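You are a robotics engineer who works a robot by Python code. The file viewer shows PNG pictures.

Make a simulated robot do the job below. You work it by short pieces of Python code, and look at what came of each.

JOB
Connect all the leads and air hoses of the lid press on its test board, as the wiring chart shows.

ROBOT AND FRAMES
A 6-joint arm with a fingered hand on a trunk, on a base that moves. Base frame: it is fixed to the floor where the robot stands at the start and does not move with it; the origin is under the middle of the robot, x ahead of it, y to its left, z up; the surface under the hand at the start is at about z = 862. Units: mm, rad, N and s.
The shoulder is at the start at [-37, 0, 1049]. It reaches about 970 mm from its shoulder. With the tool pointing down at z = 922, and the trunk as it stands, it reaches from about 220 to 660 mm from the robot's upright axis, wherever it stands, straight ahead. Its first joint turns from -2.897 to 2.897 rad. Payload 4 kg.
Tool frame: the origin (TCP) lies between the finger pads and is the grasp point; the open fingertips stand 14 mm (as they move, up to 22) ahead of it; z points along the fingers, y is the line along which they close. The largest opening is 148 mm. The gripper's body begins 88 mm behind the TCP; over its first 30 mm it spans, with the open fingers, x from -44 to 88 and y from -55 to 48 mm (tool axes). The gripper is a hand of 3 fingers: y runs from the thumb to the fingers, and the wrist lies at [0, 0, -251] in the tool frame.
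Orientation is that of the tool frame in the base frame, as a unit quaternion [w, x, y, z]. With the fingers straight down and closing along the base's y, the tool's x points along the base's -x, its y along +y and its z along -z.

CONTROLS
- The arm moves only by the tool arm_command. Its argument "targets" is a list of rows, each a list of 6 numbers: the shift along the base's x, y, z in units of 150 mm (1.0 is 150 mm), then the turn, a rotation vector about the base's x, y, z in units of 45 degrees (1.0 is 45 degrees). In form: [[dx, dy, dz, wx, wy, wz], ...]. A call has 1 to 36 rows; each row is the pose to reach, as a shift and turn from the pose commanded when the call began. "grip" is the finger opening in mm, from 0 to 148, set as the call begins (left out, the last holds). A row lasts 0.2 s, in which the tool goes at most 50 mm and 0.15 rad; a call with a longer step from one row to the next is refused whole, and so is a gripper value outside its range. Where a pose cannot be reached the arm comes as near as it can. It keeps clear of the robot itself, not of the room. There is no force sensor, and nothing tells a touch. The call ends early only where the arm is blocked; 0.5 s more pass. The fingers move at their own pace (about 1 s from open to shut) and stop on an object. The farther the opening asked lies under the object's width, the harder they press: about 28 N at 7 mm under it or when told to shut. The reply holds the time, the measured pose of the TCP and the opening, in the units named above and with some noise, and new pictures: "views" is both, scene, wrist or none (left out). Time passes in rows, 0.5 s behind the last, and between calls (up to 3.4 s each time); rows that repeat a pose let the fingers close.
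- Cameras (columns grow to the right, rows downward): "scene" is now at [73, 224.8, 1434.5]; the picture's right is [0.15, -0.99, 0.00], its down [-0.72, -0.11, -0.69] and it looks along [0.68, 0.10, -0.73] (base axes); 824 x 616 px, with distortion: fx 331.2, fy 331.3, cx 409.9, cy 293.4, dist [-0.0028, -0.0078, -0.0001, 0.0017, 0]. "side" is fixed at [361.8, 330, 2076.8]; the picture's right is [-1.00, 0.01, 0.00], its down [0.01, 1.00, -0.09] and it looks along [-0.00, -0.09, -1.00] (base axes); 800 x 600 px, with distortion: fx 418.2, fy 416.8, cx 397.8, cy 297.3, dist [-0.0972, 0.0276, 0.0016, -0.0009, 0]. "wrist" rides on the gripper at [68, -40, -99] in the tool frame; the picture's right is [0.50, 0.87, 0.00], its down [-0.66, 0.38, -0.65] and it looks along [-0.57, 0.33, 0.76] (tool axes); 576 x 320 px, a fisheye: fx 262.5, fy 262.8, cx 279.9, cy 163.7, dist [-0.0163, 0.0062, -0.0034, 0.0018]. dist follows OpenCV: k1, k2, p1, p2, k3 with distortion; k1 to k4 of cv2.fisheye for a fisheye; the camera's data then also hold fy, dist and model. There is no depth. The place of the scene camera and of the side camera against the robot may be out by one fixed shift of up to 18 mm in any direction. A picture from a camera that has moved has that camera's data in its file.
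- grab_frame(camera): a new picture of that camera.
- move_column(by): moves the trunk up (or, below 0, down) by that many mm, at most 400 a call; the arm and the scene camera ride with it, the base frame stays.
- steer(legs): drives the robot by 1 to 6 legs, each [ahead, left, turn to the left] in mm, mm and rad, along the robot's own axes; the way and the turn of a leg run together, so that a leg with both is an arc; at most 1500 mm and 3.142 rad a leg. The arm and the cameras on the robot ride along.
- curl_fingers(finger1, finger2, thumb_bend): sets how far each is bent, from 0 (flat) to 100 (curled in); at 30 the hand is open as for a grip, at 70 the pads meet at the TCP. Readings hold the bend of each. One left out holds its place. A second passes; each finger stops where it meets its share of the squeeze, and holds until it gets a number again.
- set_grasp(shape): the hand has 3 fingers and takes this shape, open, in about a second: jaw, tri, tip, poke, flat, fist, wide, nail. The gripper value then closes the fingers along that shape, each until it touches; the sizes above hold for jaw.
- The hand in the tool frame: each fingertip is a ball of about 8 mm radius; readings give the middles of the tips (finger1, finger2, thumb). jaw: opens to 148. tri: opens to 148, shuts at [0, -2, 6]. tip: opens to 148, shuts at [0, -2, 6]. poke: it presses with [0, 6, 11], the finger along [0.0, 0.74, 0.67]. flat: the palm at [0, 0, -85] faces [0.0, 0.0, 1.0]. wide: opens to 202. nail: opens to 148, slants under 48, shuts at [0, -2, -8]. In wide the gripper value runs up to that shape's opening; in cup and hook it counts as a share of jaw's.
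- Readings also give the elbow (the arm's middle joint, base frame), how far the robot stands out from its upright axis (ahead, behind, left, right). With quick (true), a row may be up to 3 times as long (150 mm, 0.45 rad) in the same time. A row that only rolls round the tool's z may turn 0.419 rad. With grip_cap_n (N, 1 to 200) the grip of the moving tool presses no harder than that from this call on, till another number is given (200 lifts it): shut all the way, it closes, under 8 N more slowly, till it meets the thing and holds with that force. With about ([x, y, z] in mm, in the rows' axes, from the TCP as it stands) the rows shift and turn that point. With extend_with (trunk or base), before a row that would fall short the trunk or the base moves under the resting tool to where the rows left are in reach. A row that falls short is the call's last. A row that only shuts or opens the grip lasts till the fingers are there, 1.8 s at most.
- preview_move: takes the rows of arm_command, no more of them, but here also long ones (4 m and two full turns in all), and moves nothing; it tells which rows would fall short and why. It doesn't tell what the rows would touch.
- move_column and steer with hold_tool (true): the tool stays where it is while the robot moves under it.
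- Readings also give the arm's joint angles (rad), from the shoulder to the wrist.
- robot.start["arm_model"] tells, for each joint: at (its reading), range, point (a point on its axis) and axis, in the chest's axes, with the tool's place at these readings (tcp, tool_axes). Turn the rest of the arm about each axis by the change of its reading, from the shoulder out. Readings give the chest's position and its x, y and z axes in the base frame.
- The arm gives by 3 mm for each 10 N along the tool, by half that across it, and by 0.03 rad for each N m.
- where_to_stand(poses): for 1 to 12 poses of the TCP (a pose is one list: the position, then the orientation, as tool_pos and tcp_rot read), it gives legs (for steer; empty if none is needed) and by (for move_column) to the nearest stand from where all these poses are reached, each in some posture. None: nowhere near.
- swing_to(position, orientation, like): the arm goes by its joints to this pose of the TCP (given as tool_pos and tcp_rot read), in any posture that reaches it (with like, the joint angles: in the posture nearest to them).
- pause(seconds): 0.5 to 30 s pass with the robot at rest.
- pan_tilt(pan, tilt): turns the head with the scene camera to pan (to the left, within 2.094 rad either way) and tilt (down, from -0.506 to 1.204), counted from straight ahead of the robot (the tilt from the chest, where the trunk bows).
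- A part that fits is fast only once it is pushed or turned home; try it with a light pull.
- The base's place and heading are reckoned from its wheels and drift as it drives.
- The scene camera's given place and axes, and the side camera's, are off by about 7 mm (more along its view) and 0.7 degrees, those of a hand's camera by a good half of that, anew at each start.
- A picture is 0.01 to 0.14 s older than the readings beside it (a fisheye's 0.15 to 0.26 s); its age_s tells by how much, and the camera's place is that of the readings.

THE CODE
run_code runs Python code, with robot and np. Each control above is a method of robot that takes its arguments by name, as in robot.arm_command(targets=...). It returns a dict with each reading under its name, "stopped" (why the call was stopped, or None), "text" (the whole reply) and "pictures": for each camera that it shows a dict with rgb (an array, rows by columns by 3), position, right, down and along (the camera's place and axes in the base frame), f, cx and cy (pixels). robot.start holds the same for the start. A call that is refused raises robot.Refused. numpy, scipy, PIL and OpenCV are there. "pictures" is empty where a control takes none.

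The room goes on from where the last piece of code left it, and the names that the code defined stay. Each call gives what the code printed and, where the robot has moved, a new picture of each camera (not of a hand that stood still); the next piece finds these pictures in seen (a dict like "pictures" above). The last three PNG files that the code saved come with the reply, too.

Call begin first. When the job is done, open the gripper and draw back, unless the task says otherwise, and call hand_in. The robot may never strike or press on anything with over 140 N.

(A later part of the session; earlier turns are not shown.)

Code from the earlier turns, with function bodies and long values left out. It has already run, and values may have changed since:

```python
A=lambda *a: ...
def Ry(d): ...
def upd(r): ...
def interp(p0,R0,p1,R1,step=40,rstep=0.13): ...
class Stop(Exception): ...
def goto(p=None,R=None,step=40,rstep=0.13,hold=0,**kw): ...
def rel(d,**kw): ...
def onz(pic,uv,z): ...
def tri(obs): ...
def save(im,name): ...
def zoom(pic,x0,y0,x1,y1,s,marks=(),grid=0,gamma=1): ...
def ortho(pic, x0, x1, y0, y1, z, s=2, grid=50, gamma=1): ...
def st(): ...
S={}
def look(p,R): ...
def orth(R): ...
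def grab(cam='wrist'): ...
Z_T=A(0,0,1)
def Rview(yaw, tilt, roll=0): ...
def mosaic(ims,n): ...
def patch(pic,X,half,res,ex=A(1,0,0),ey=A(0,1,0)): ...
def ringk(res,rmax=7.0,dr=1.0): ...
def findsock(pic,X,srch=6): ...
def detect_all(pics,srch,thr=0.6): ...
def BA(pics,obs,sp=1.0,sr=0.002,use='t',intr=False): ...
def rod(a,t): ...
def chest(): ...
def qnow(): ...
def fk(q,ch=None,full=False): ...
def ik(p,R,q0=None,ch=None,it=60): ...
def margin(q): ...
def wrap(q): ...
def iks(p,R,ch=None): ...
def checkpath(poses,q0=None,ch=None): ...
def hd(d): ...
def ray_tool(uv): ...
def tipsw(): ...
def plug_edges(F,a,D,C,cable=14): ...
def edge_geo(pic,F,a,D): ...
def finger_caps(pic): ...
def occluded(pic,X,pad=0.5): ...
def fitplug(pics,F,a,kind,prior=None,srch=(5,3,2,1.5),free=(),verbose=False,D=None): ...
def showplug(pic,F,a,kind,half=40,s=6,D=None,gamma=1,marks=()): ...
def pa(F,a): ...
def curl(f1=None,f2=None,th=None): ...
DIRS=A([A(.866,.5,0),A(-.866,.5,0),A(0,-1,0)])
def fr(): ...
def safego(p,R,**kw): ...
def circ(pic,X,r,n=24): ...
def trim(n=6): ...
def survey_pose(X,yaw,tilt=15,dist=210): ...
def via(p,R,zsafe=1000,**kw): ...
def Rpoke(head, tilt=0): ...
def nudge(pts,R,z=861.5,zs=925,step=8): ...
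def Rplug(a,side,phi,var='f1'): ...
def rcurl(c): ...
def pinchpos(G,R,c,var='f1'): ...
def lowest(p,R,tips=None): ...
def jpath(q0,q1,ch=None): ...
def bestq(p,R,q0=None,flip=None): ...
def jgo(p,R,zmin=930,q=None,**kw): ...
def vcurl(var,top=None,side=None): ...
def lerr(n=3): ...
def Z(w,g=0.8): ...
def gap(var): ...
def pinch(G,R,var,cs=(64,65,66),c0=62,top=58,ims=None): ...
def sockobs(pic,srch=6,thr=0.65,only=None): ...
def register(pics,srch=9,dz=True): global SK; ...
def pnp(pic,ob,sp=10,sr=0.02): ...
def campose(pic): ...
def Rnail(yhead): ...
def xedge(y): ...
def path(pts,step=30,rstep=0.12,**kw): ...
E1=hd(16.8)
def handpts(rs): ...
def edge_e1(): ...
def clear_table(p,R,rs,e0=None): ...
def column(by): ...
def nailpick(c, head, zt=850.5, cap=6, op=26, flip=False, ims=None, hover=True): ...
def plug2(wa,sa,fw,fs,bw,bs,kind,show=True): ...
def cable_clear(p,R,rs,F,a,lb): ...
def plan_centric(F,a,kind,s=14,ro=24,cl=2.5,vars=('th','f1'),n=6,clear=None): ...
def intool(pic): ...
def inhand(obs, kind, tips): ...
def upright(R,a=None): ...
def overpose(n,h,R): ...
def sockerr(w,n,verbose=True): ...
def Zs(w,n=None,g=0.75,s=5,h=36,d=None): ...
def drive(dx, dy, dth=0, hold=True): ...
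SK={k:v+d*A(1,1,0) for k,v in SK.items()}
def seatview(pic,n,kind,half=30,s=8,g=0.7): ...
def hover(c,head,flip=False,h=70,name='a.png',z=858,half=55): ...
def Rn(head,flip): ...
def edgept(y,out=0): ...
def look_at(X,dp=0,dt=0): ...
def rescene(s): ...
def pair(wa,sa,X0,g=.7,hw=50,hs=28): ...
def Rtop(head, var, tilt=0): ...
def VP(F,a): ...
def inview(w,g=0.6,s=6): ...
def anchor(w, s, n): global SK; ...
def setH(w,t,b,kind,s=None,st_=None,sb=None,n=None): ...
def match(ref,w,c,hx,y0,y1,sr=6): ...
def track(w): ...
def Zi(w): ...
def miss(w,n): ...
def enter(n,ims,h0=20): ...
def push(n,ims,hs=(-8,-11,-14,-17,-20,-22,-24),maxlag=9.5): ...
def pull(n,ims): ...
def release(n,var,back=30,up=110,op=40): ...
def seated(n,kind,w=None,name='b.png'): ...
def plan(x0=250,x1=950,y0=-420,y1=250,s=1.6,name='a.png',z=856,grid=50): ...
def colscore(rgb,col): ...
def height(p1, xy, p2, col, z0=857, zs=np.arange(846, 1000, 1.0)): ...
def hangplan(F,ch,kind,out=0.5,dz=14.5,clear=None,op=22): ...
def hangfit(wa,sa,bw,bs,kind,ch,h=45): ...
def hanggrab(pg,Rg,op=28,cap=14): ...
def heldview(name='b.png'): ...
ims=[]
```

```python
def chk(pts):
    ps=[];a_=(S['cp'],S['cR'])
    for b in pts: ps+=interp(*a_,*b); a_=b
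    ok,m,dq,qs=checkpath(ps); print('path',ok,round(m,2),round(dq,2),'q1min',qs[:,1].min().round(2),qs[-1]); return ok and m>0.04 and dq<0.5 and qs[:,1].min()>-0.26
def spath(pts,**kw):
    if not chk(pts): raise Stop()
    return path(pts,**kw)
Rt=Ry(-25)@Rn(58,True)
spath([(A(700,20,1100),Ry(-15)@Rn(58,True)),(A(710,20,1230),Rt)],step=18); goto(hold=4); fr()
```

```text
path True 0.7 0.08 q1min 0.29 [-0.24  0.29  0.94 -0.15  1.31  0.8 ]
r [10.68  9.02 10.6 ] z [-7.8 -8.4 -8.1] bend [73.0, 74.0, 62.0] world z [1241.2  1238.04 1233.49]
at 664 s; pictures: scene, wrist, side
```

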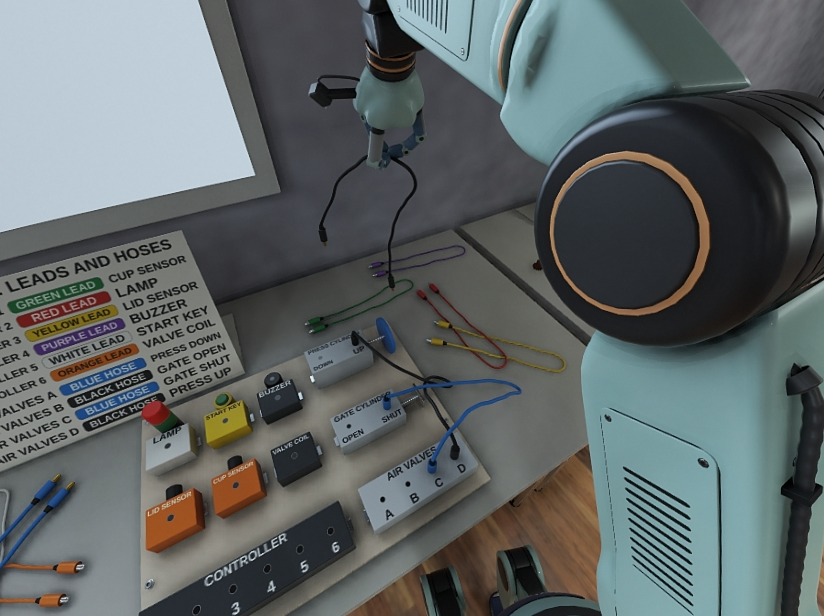

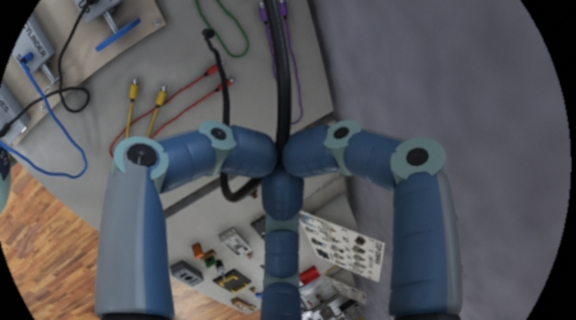

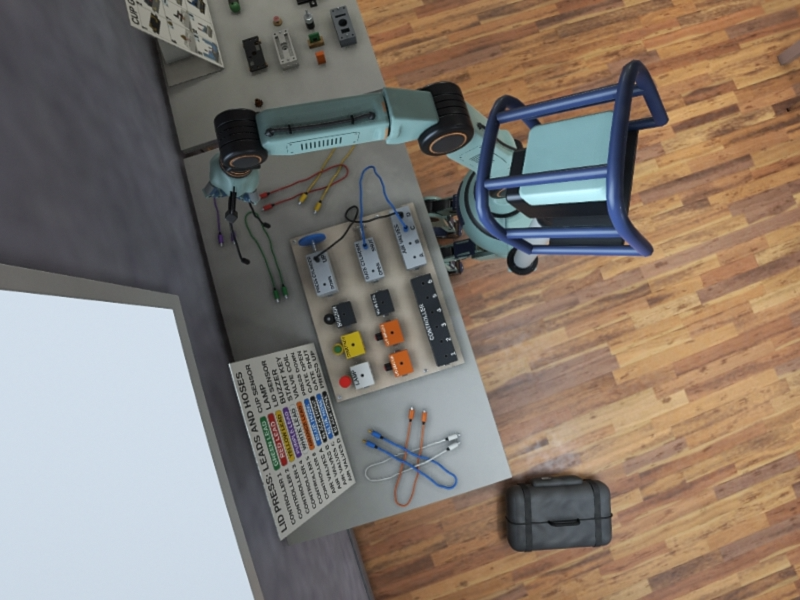

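```python
spath([(A(690,-120,1250),Ry(-20)@Rn(130,True)),(A(690,-225,1240),Ry(-18)@Rn(192,True))],step=18,rstep=0.08); goto(hold=6)
s=rescene(grab('scene')); w=grab(); st()
```

```text
path True 0.46 0.16 q1min 0.27 [ 0.29  0.38  0.74  0.14  1.55 -2.04]
scene pnp 15 [ 3.12 -1.35  0.88 -0.16 -0.48  0.1 ] 0.06
p [ 689.1 -225.8 1240.7] err [-0.9 -0.8  0.7] rerr [-0.19 -0.07  0.06] q [0.295, 0.375, 0.0, 0.742, 0.136, 1.548, -2.046] tips [[8.6, 5.9, -8.0], [-6.7, 4.7, -8.3], [-0.5, -10.6, -8.1]] t 676.2
at 677 s; pictures: scene, wrist, side
```

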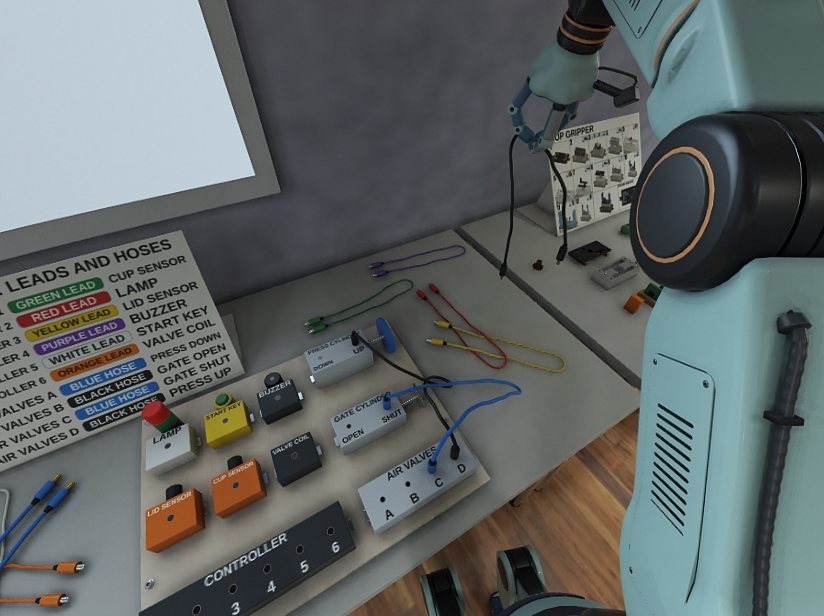

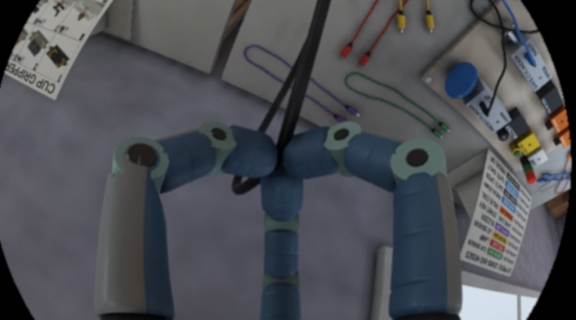

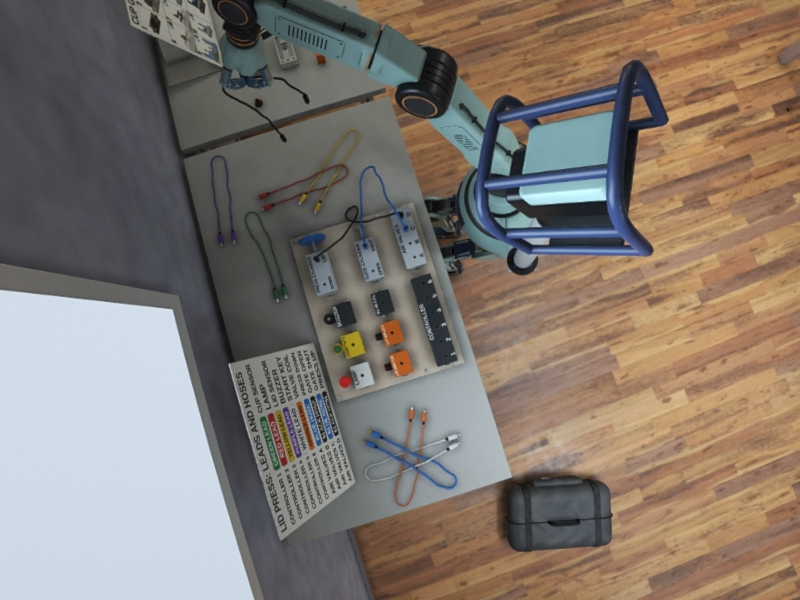

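```python
sd=grab('side')
L,_=tri([(s,(502,277)),(sd,(285,141))]); Sh,_2=tri([(s,(560,262)),(sd,(308,103))]); print(L,_,Sh,_2)
```

```text
[ 677.25 -222.67  947.75] [1.79 1.79] [ 591.53 -281.11 1048.82] [2.58 2.58]
at 680 s; pictures: none, as the robot has not moved
```

```python
Rl=Rn(185,True)
spath([(A(715,-245,1150),Ry(-18)@Rl),(A(620,-258,1115),Ry(-8)@Rl),(A(520,-265,1075),Rl),(A(420,-268,1045),Rl),(A(410,-268,990),Rl)],step=16); goto(hold=4)
s=rescene(grab('scene')); sd=grab('side'); save(zoom(sd,220,60,460,240,4,grid=20,gamma=0.8),'a.png')
```

```text
path True 0.46 0.13 q1min -0.1 [ 0.54 -0.05  2.11  0.12  0.94 -2.26]
scene pnp 15 [ 3.07 -1.35  0.89 -0.15 -0.47  0.07] 0.06
at 688 s; pictures: scene, wrist, side, a.png
```

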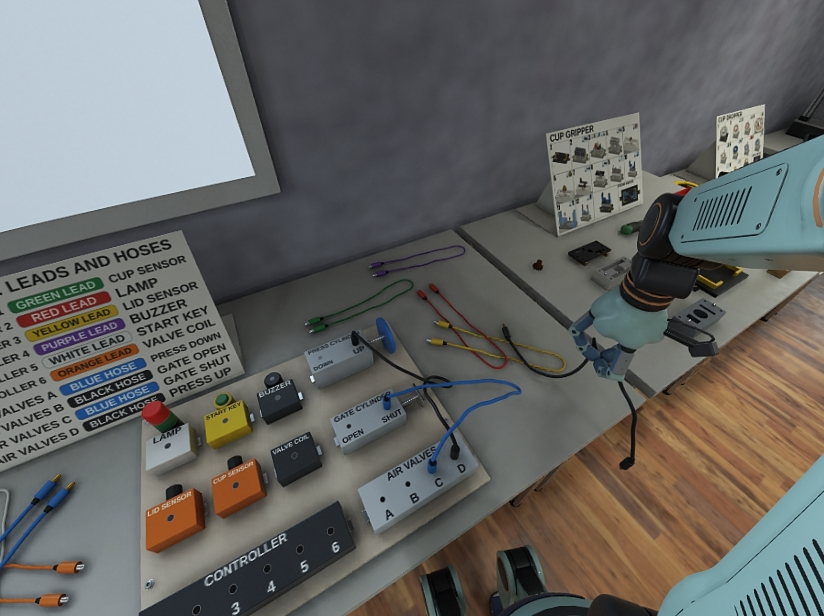

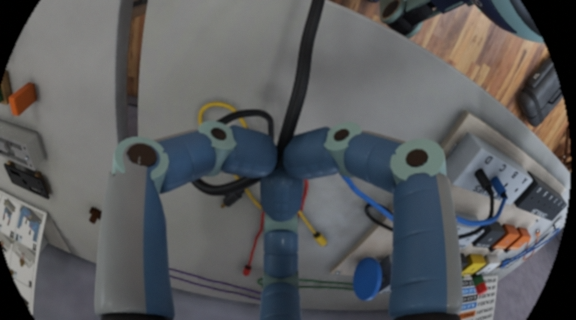

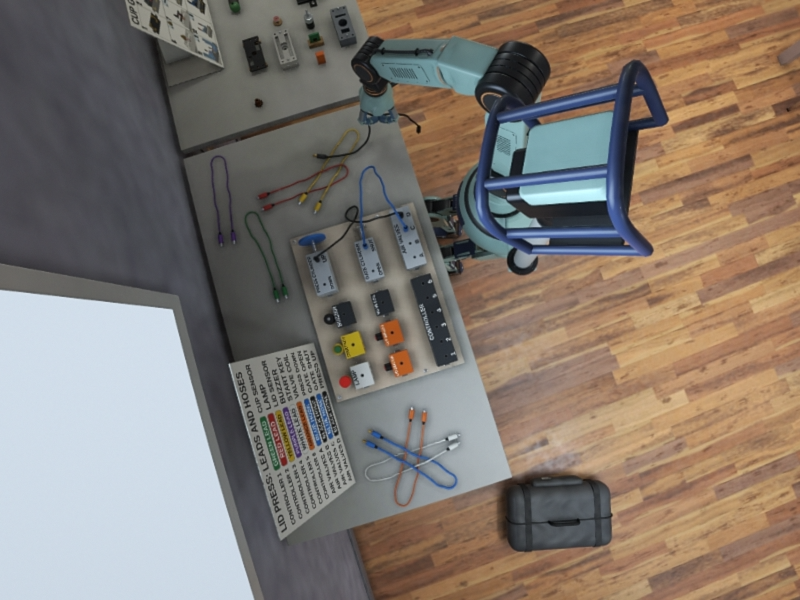

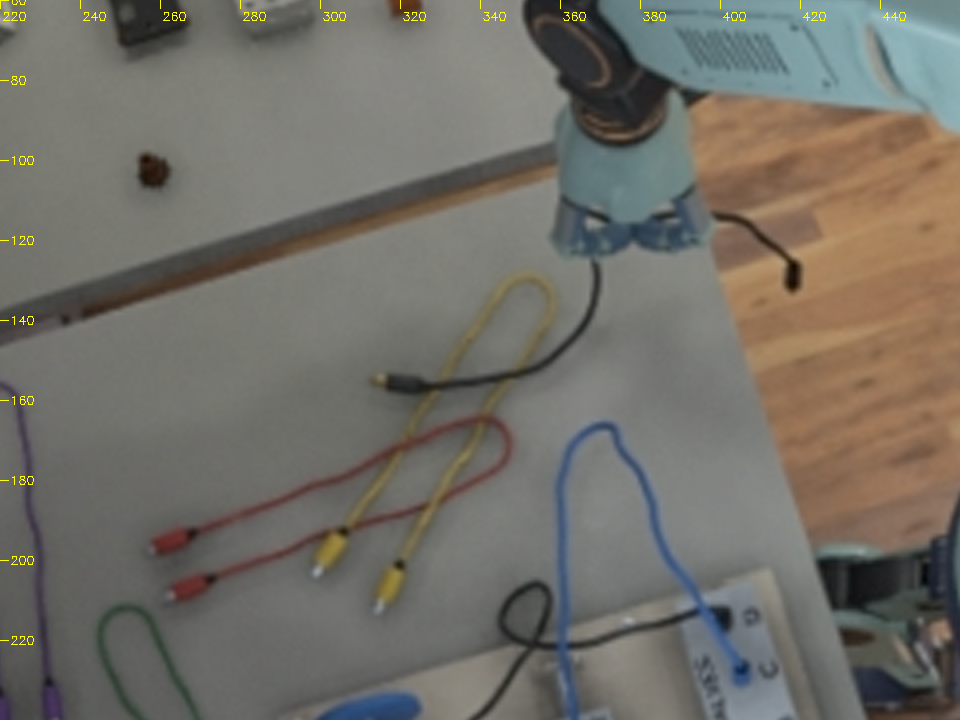

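```python
spath([(A(425,-266,930),Rl),(A(455,-262,880),Rl),(A(462,-262,862),Rl)],step=12); goto(hold=3)
s=rescene(grab('scene')); sd=grab('side'); save(zoom(sd,220,60,460,240,4,grid=20,gamma=0.8),'a.png')
```

```text
path True 0.42 0.08 q1min -0.06 [ 0.44  0.26  2.1   0.13  0.62 -2.19]
scene pnp 15 [ 3.15 -1.36  0.95 -0.19 -0.5   0.11] 0.06
at 692 s; pictures: scene, wrist, side, a.png
```

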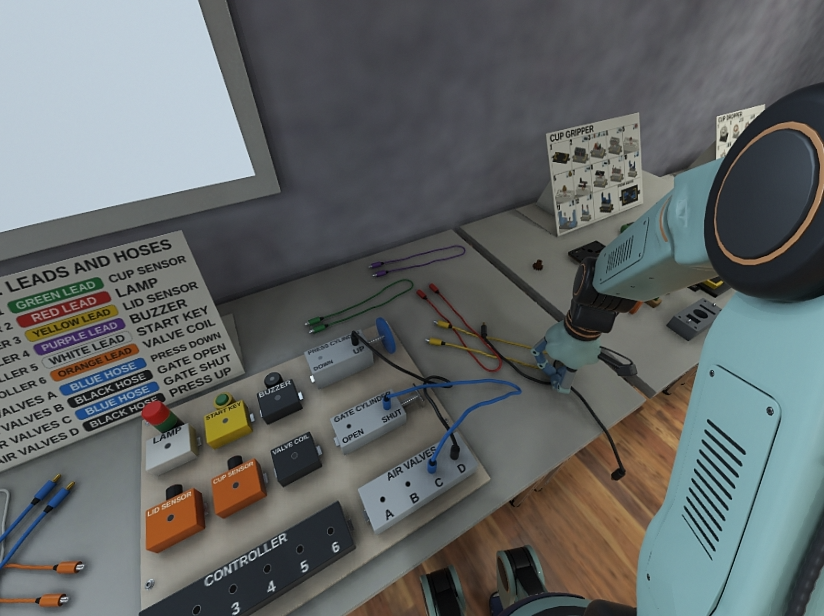

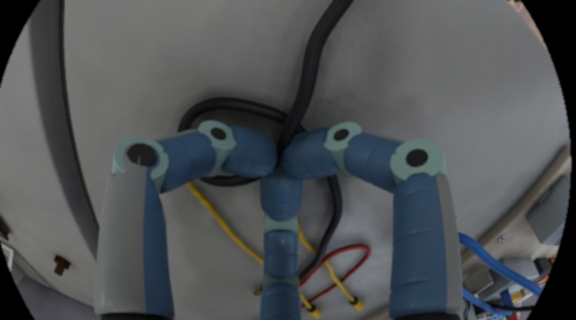

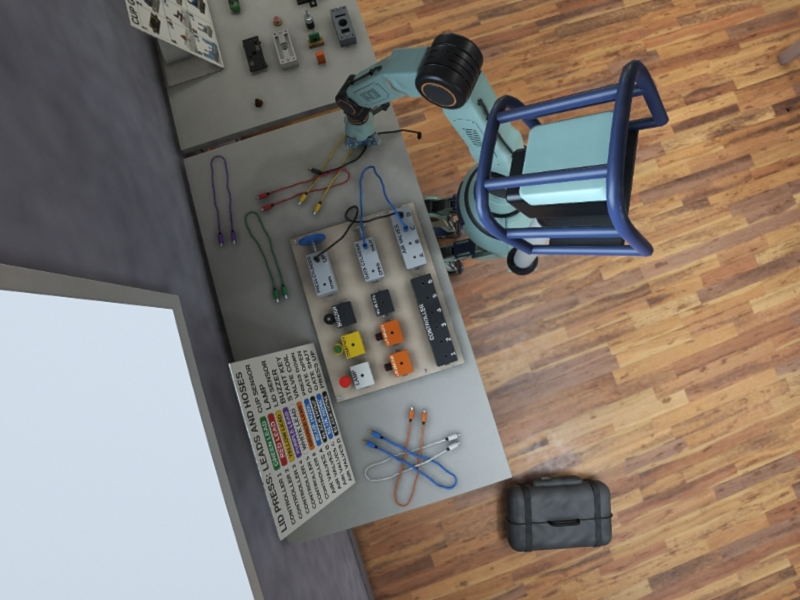

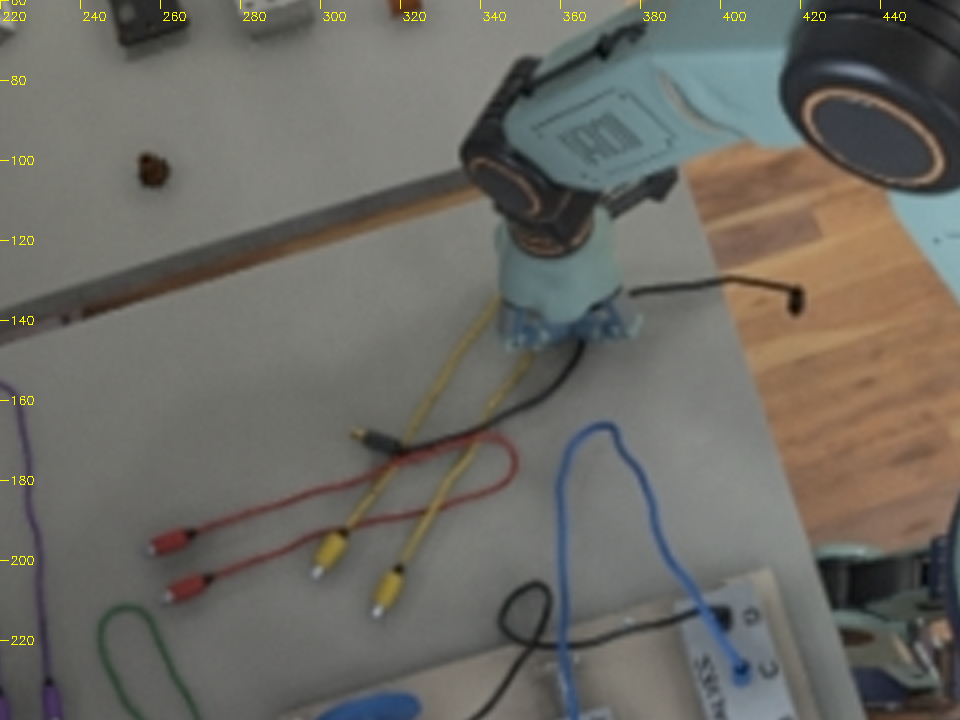

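```python
rel([4,0,-6],step=3,hold=1); goto(grip=26,hold=4); rel([0,0,70],step=12,hold=3)
s=rescene(grab('scene')); sd=grab('side'); save(zoom(s,460,300,680,520,4,grid=20,gamma=0.7),'a.png')
```

```text
scene pnp 15 [ 3.06 -1.39  0.89 -0.17 -0.46  0.07] 0.06
at 697 s; pictures: scene, wrist, side, a.png
```

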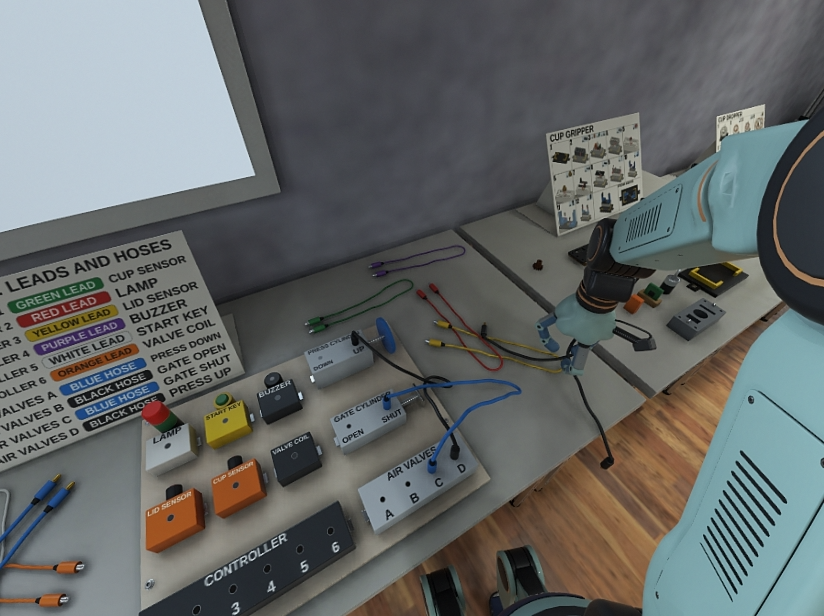

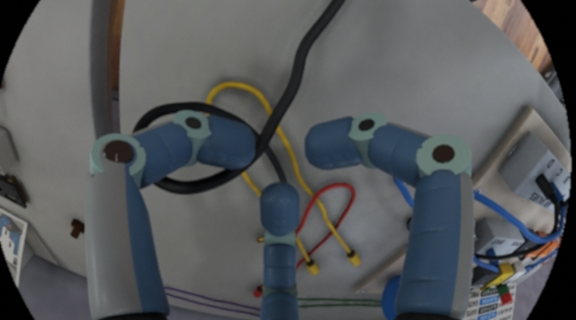

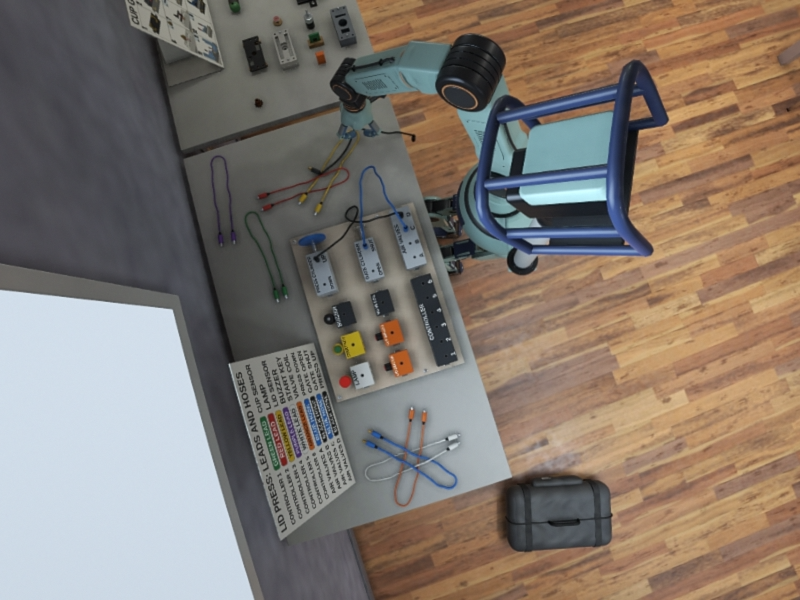

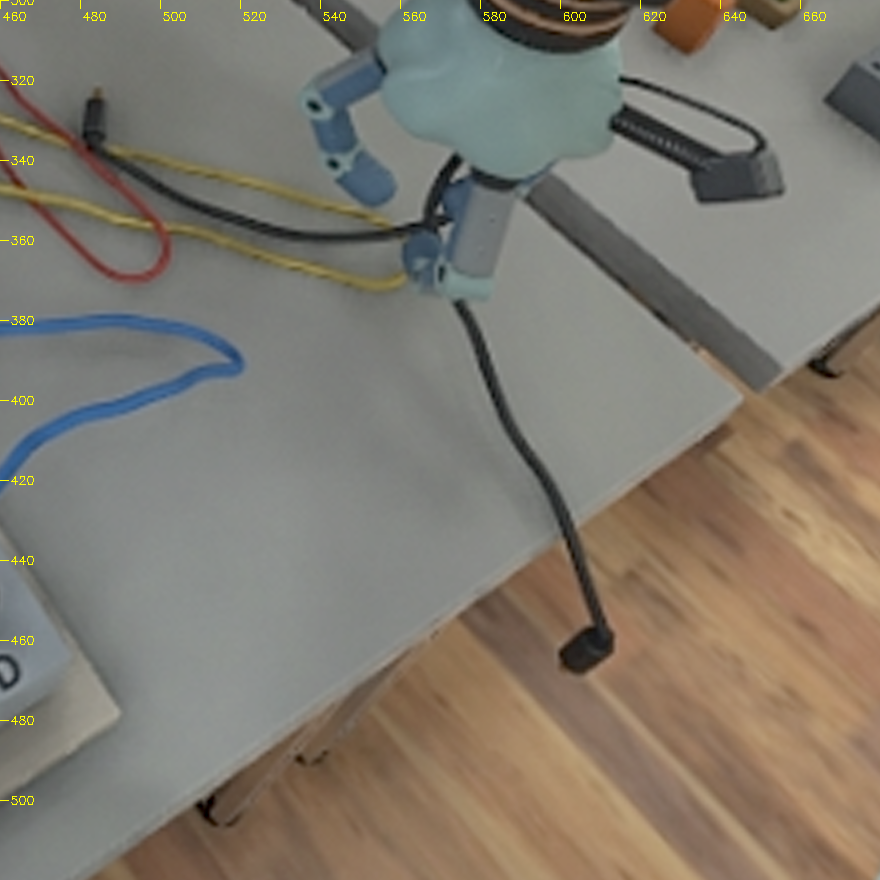

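```python
N,res=tri([(s,(608,461)),(sd,(412.5,137))]); print(N,res,'out',edge_e1()-N@E1)
rel([0,0,40]); upd(robot.set_grasp(shape='jaw')); goto([400,-270,980],grip=60)
drive(-110,115); look_at([380,-80,860])
Rg=Rtop(8,'th',-7)
jgo(A(N[0],N[1],915)-15*E1,Rg,zmin=880,hold=3)
wa=grab(); sa=rescene(grab('scene'))
save(pair(wa,sa,N-A(0,0,8)),'a.png'); st()
```

```text
[ 307.92 -298.61  805.92] [1.72 1.72] out 34.68367757953675
[5.0, 25.1, 0.0] [398.9, -268.1, 980.6] [0.646, 0.314, 0.0, 1.614, 0.119, 1.07, -2.349]
scene pnp 16 [ 6.67 -3.51  2.75 -0.17  0.03 -0.05] 0.06
p [ 293.3 -303.2  915.5] err [-0.26 -0.26  0.5 ] rerr [-0.16 -0.16  0.11] q [0.894, 0.26, 0.0, 1.979, 0.363, 0.754, -1.281] tips [[33.2, 18.8, 5.7], [-33.3, 18.8, 6.0], [-0.3, -37.9, 6.3]] t 708.6
at 709 s; pictures: scene, wrist, side, a.png
```

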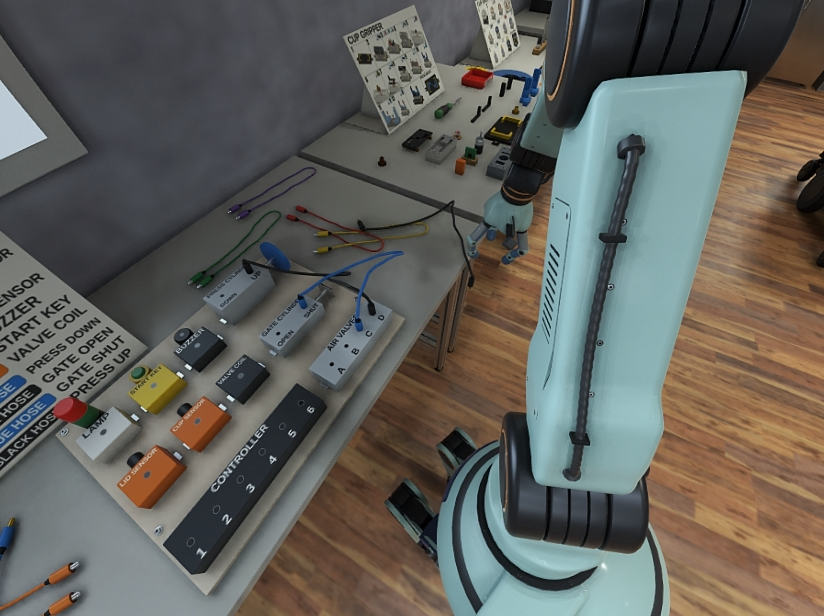

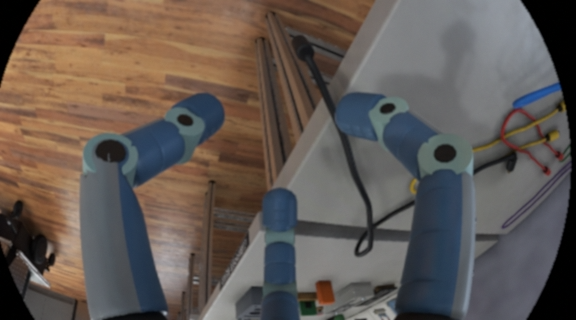

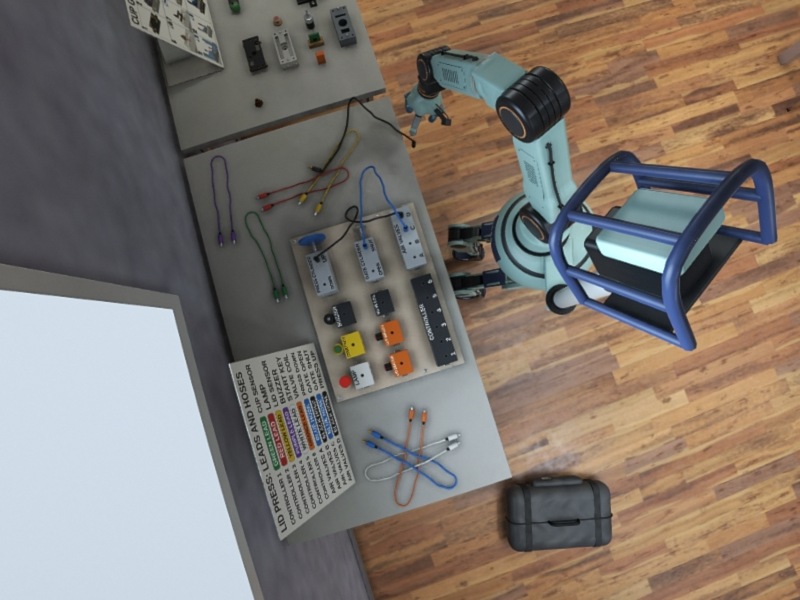

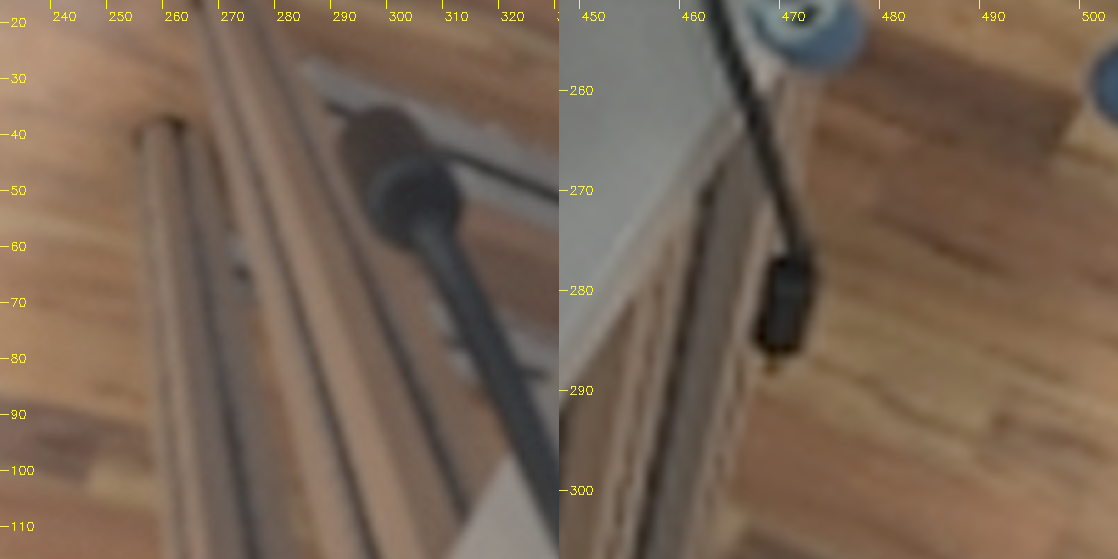

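```python
F,a=hangfit(wa,sa,(304.3,52),(470.8,278.3),'hose',-30,h=50)
```

```text
[ 305.69 -271.86  825.22] [1.78 1.78]
F [ 304.29 -271.97  801.32] heading 142.9 pitch -88.5 out 30.5
gap 5 tilt -13 clear 0.8
cost 12.7 n 81 {}
F [ 304.48 -272.08  801.36] heading 147.5 pitch -88.4
at 710 s; pictures: scene, wrist, side, a.png
```

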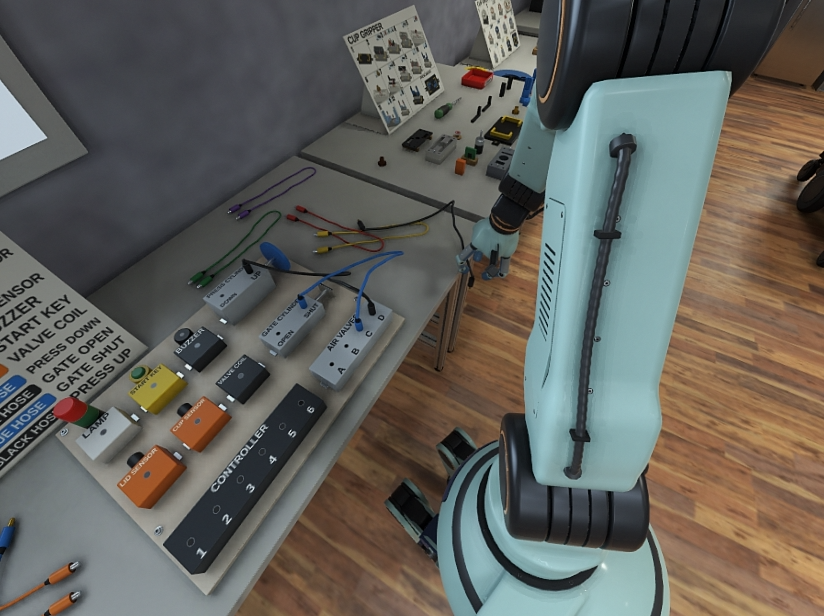

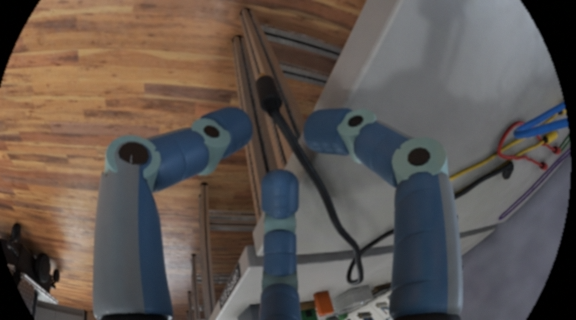

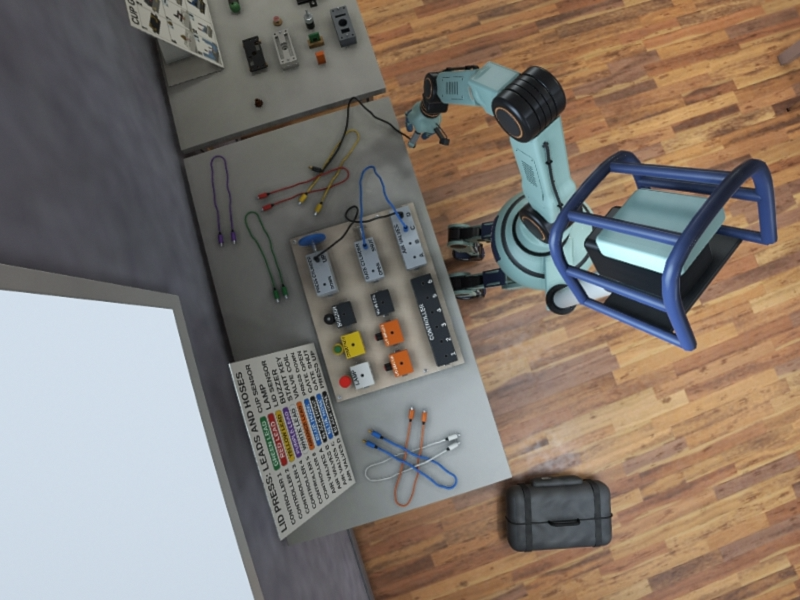

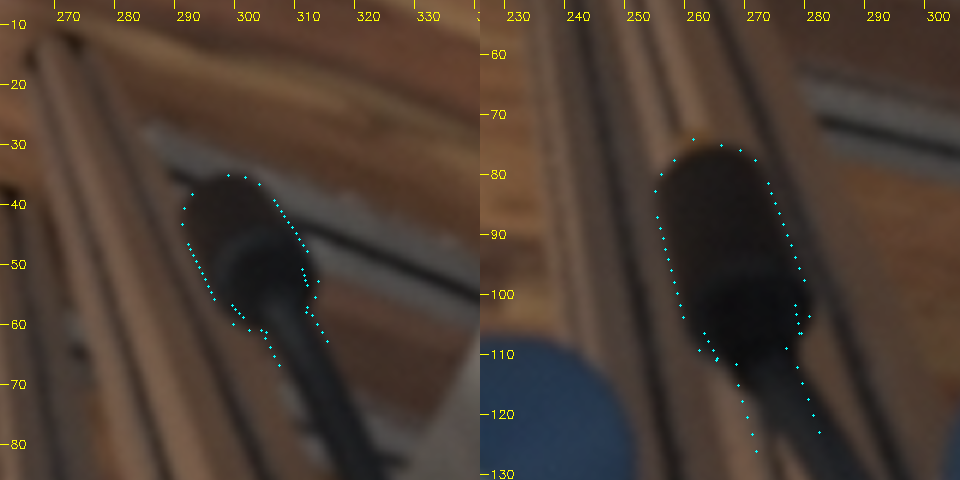

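```python
src='''
def hangdown(F,g,t,op=28,out=1.5,dz=13.5):
    Rg=Rtop(g,'th',t); pg=F+A(0,0,dz)-Rg@(6*Z_T)-out*E1
    k=min(clear_table(pg+A(0,0,h),Rg,[op*0.5+7.5]*3) for h in (0,15,30)); print('clear',k)
    if k<1.5: raise Stop()
    safego(pg+A(0,0,42)-3*E1,Rg,grip=op,hold=3); e=lerr(); ims=[Z(grab(),0.6)]
    goto(pg-e+A(0,0,15)-2.5*E1,step=6); ims.append(Z(grab(),0.6)); goto(pg-e-E1,step=5); goto(pg-e,hold=1); ims.append(Z(grab(),0.6)); print('e',e,'down',S['p']-S['cp']-e)
    save(mosaic(ims,3),'b.png'); return ims
def shut(ims=None,cap=14):
    ims=ims or []
    goto(grip=0,grip_cap_n=5,hold=5); ims.append(Z(grab(),0.6)); fr()
    goto(grip=0,grip_cap_n=cap,hold=3); ims.append(Z(grab(),0.6)); fr(); save(mosaic(ims,min(len(ims),5) if len(ims)!=5 else 3),'b.png')
    T=A(S['r']['fingertips']); return (T*DIRS).sum(1).mean()
'''
exec(src); open('lib16.py','a').write(src)
for g,t in ((8,-13),(10,-14),(12,-14),(8,-16)):
    R_=Rtop(g,'th',t); p_=F+A(0,0,13.5)-R_@(6*Z_T)-1.5*E1; print(g,t,[round(clear_table(p_+A(0,0,h),R_,[21.5]*3),1) for h in (0,15,30)])
ims=hangdown(F,9,-15)
```

```text
8 -13 [np.float64(3.2), np.float64(4.7), np.float64(8.0)]
10 -14 [np.float64(5.1), np.float64(6.0), np.float64(8.9)]
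12 -14 [np.float64(6.3), np.float64(7.0), np.float64(9.6)]
8 -16 [np.float64(5.2), np.float64(5.8), np.float64(8.6)]
clear 5.188605511846866
e [ 0.53 -0.27  2.18] down [-0.71 -0.94 -0.96]
at 715 s; pictures: scene, wrist, side, b.png
```

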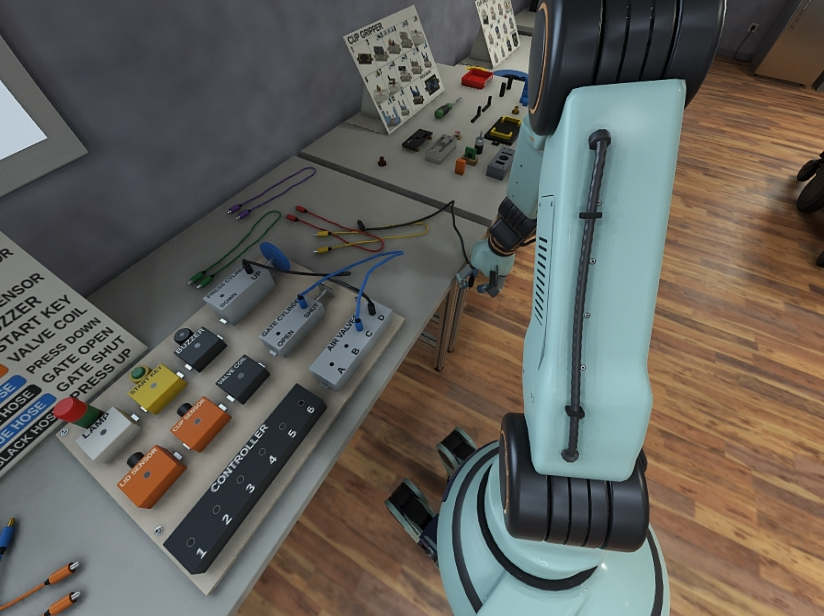

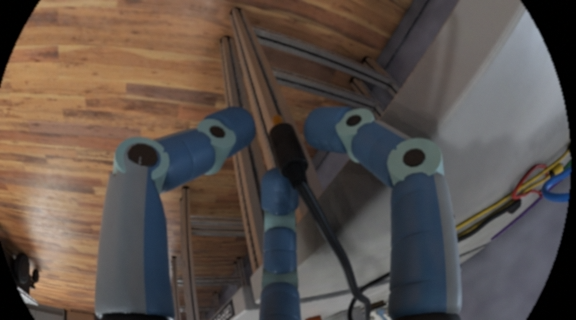

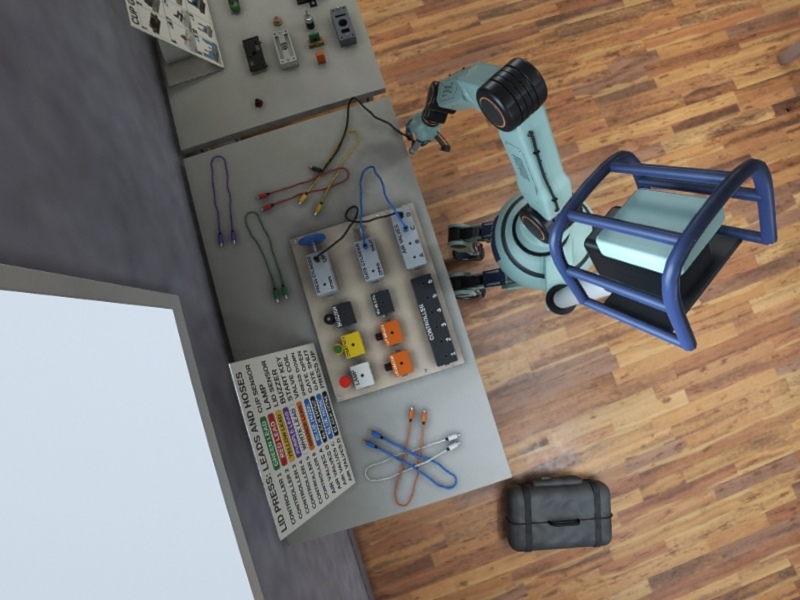

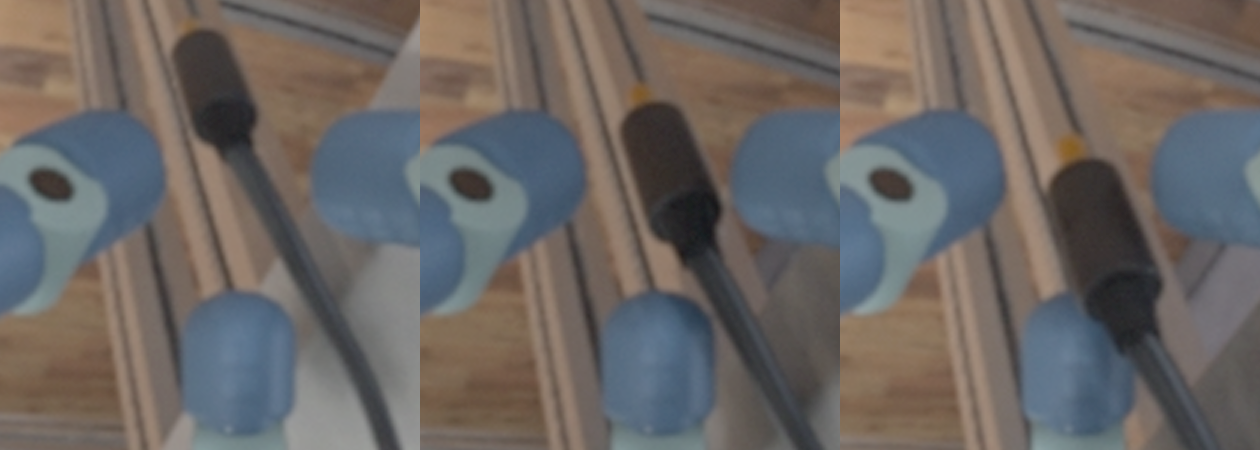

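```python
r_=shut()
if 10<r_<14:
    p0=S['cp'].copy(); Rg=S['cR']; R2=Rtop(-55,'th',0)
    spath([(p0+A(0,0,70)-6*E1,Rg),(A(320,-270,980),Rtop(5,'th',-6)),(A(400,-170,1070),Rtop(-15,'th',0)),(A(440,30,1080),Rtop(-45,'th',0)),(SK['OPEN']+A(0,0,140),R2),(SK['OPEN']+A(0,0,88),R2)],step=22)
    goto(hold=3); w,s=heldview('a.png')
```

```text
r [14.2 12.7 11.9] z [6.7 6.  6.4] bend [67.0, 67.0, 68.0] world z [815.14 815.62 810.51]
r [12.66 12.33 10.2 ] z [5.4 6.1 5.7] bend [67.0, 67.0, 68.0] world z [816.14 815.6  811.63]
path True 0.42 0.23 q1min 0.06 [-0.28  0.18  1.77 -0.06  1.02  1.27]
scene pnp 15 [ 6.56 -3.21  2.63 -0.02  0.07 -0.02] 0.07
at 727 s; pictures: scene, wrist, side, b.png, a.png
```

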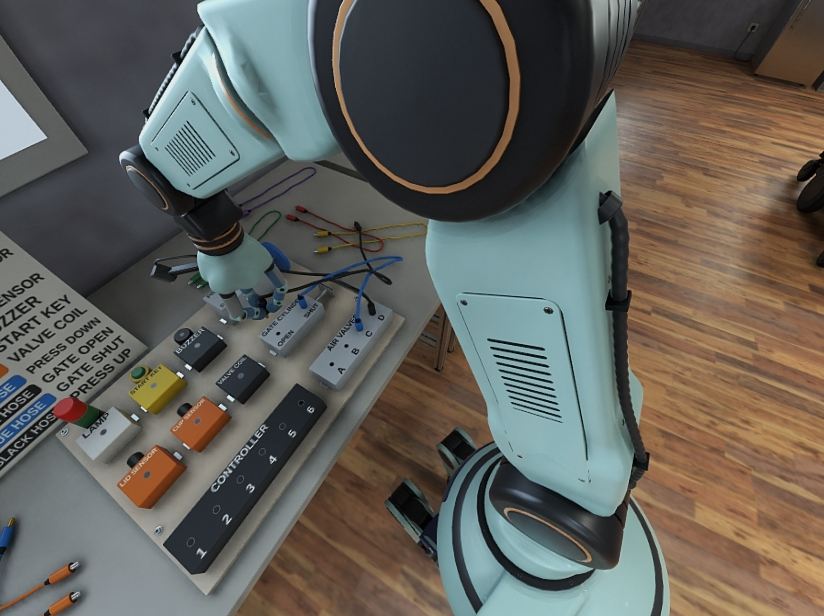

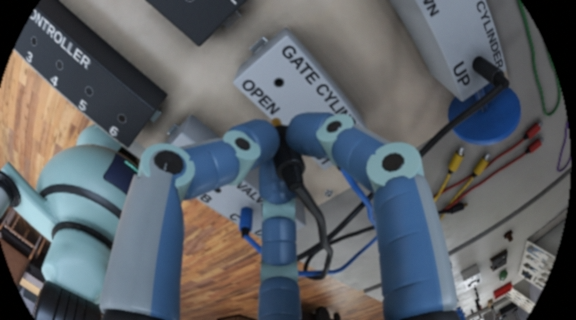

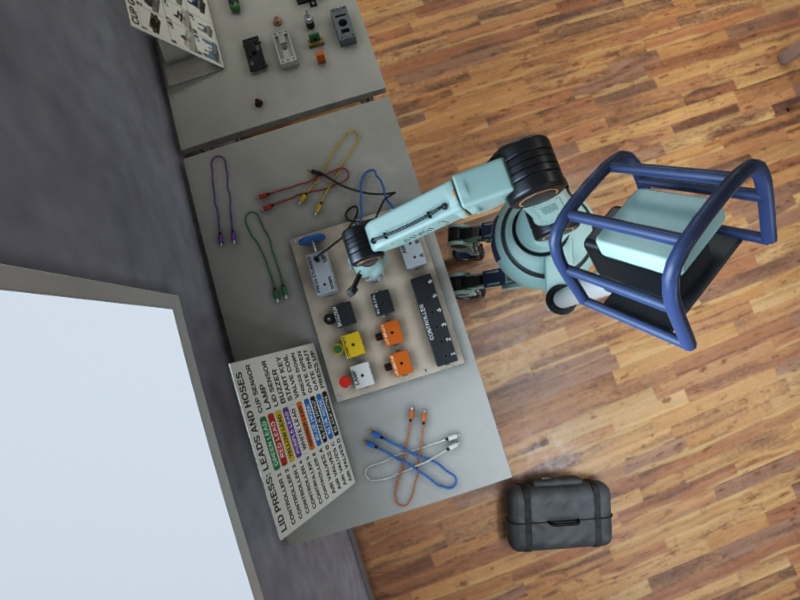

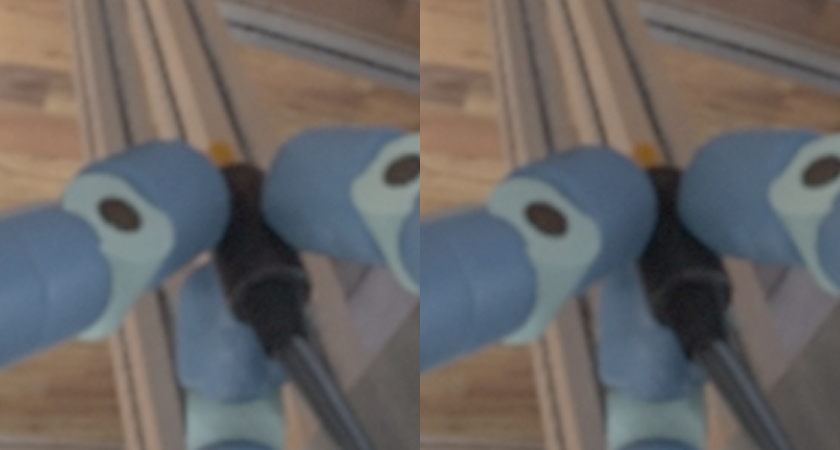

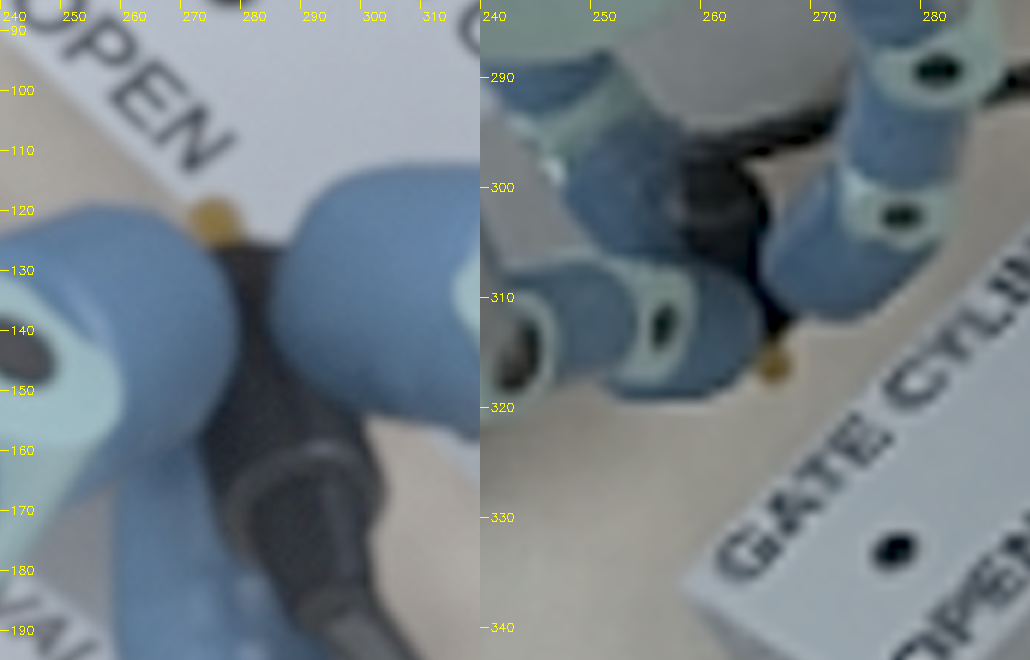

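```python
HS=(-8,-11,-14,-17,-20,-22,-24,-26)
setH(w,(275.8,122.3),(290.5,169.5),'hose',s,(266.6,316.3),None,'OPEN')
ims=[]; ok=enter('OPEN',ims); print(ok)
if ok: push('OPEN',ims,hs=HS,maxlag=10.5); pull('OPEN',ims)
save(mosaic(ims,8),'a.png')
```

```text
scene pnp 15 [ 5.92 -2.89  2.4  -0.02  0.06 -0.01] 0.06
tip [ 0.78 -3.05 27.57] back [-0.26  5.75 -4.67] axis [ 0.03 -0.26  0.96] tilt 15.4 cost 2.0 sd [0.53 0.43 0.88]
track [0.5  0.25] 0.99 [ 0.   -0.25] 0.92
miss [ -0.8    0.3  -20.66]
track [0.5  0.25] 0.99 [0. 0.] 0.92
miss [ -0.67  -0.29 -12.67]
miss [ 0.51  0.06 -3.8 ]
at -5: miss [ 1.19 -0.24  0.66] lag 4.3 back moved [1. 1.] 0.9
False
at 733 s; pictures: scene, wrist, side, a.png
```

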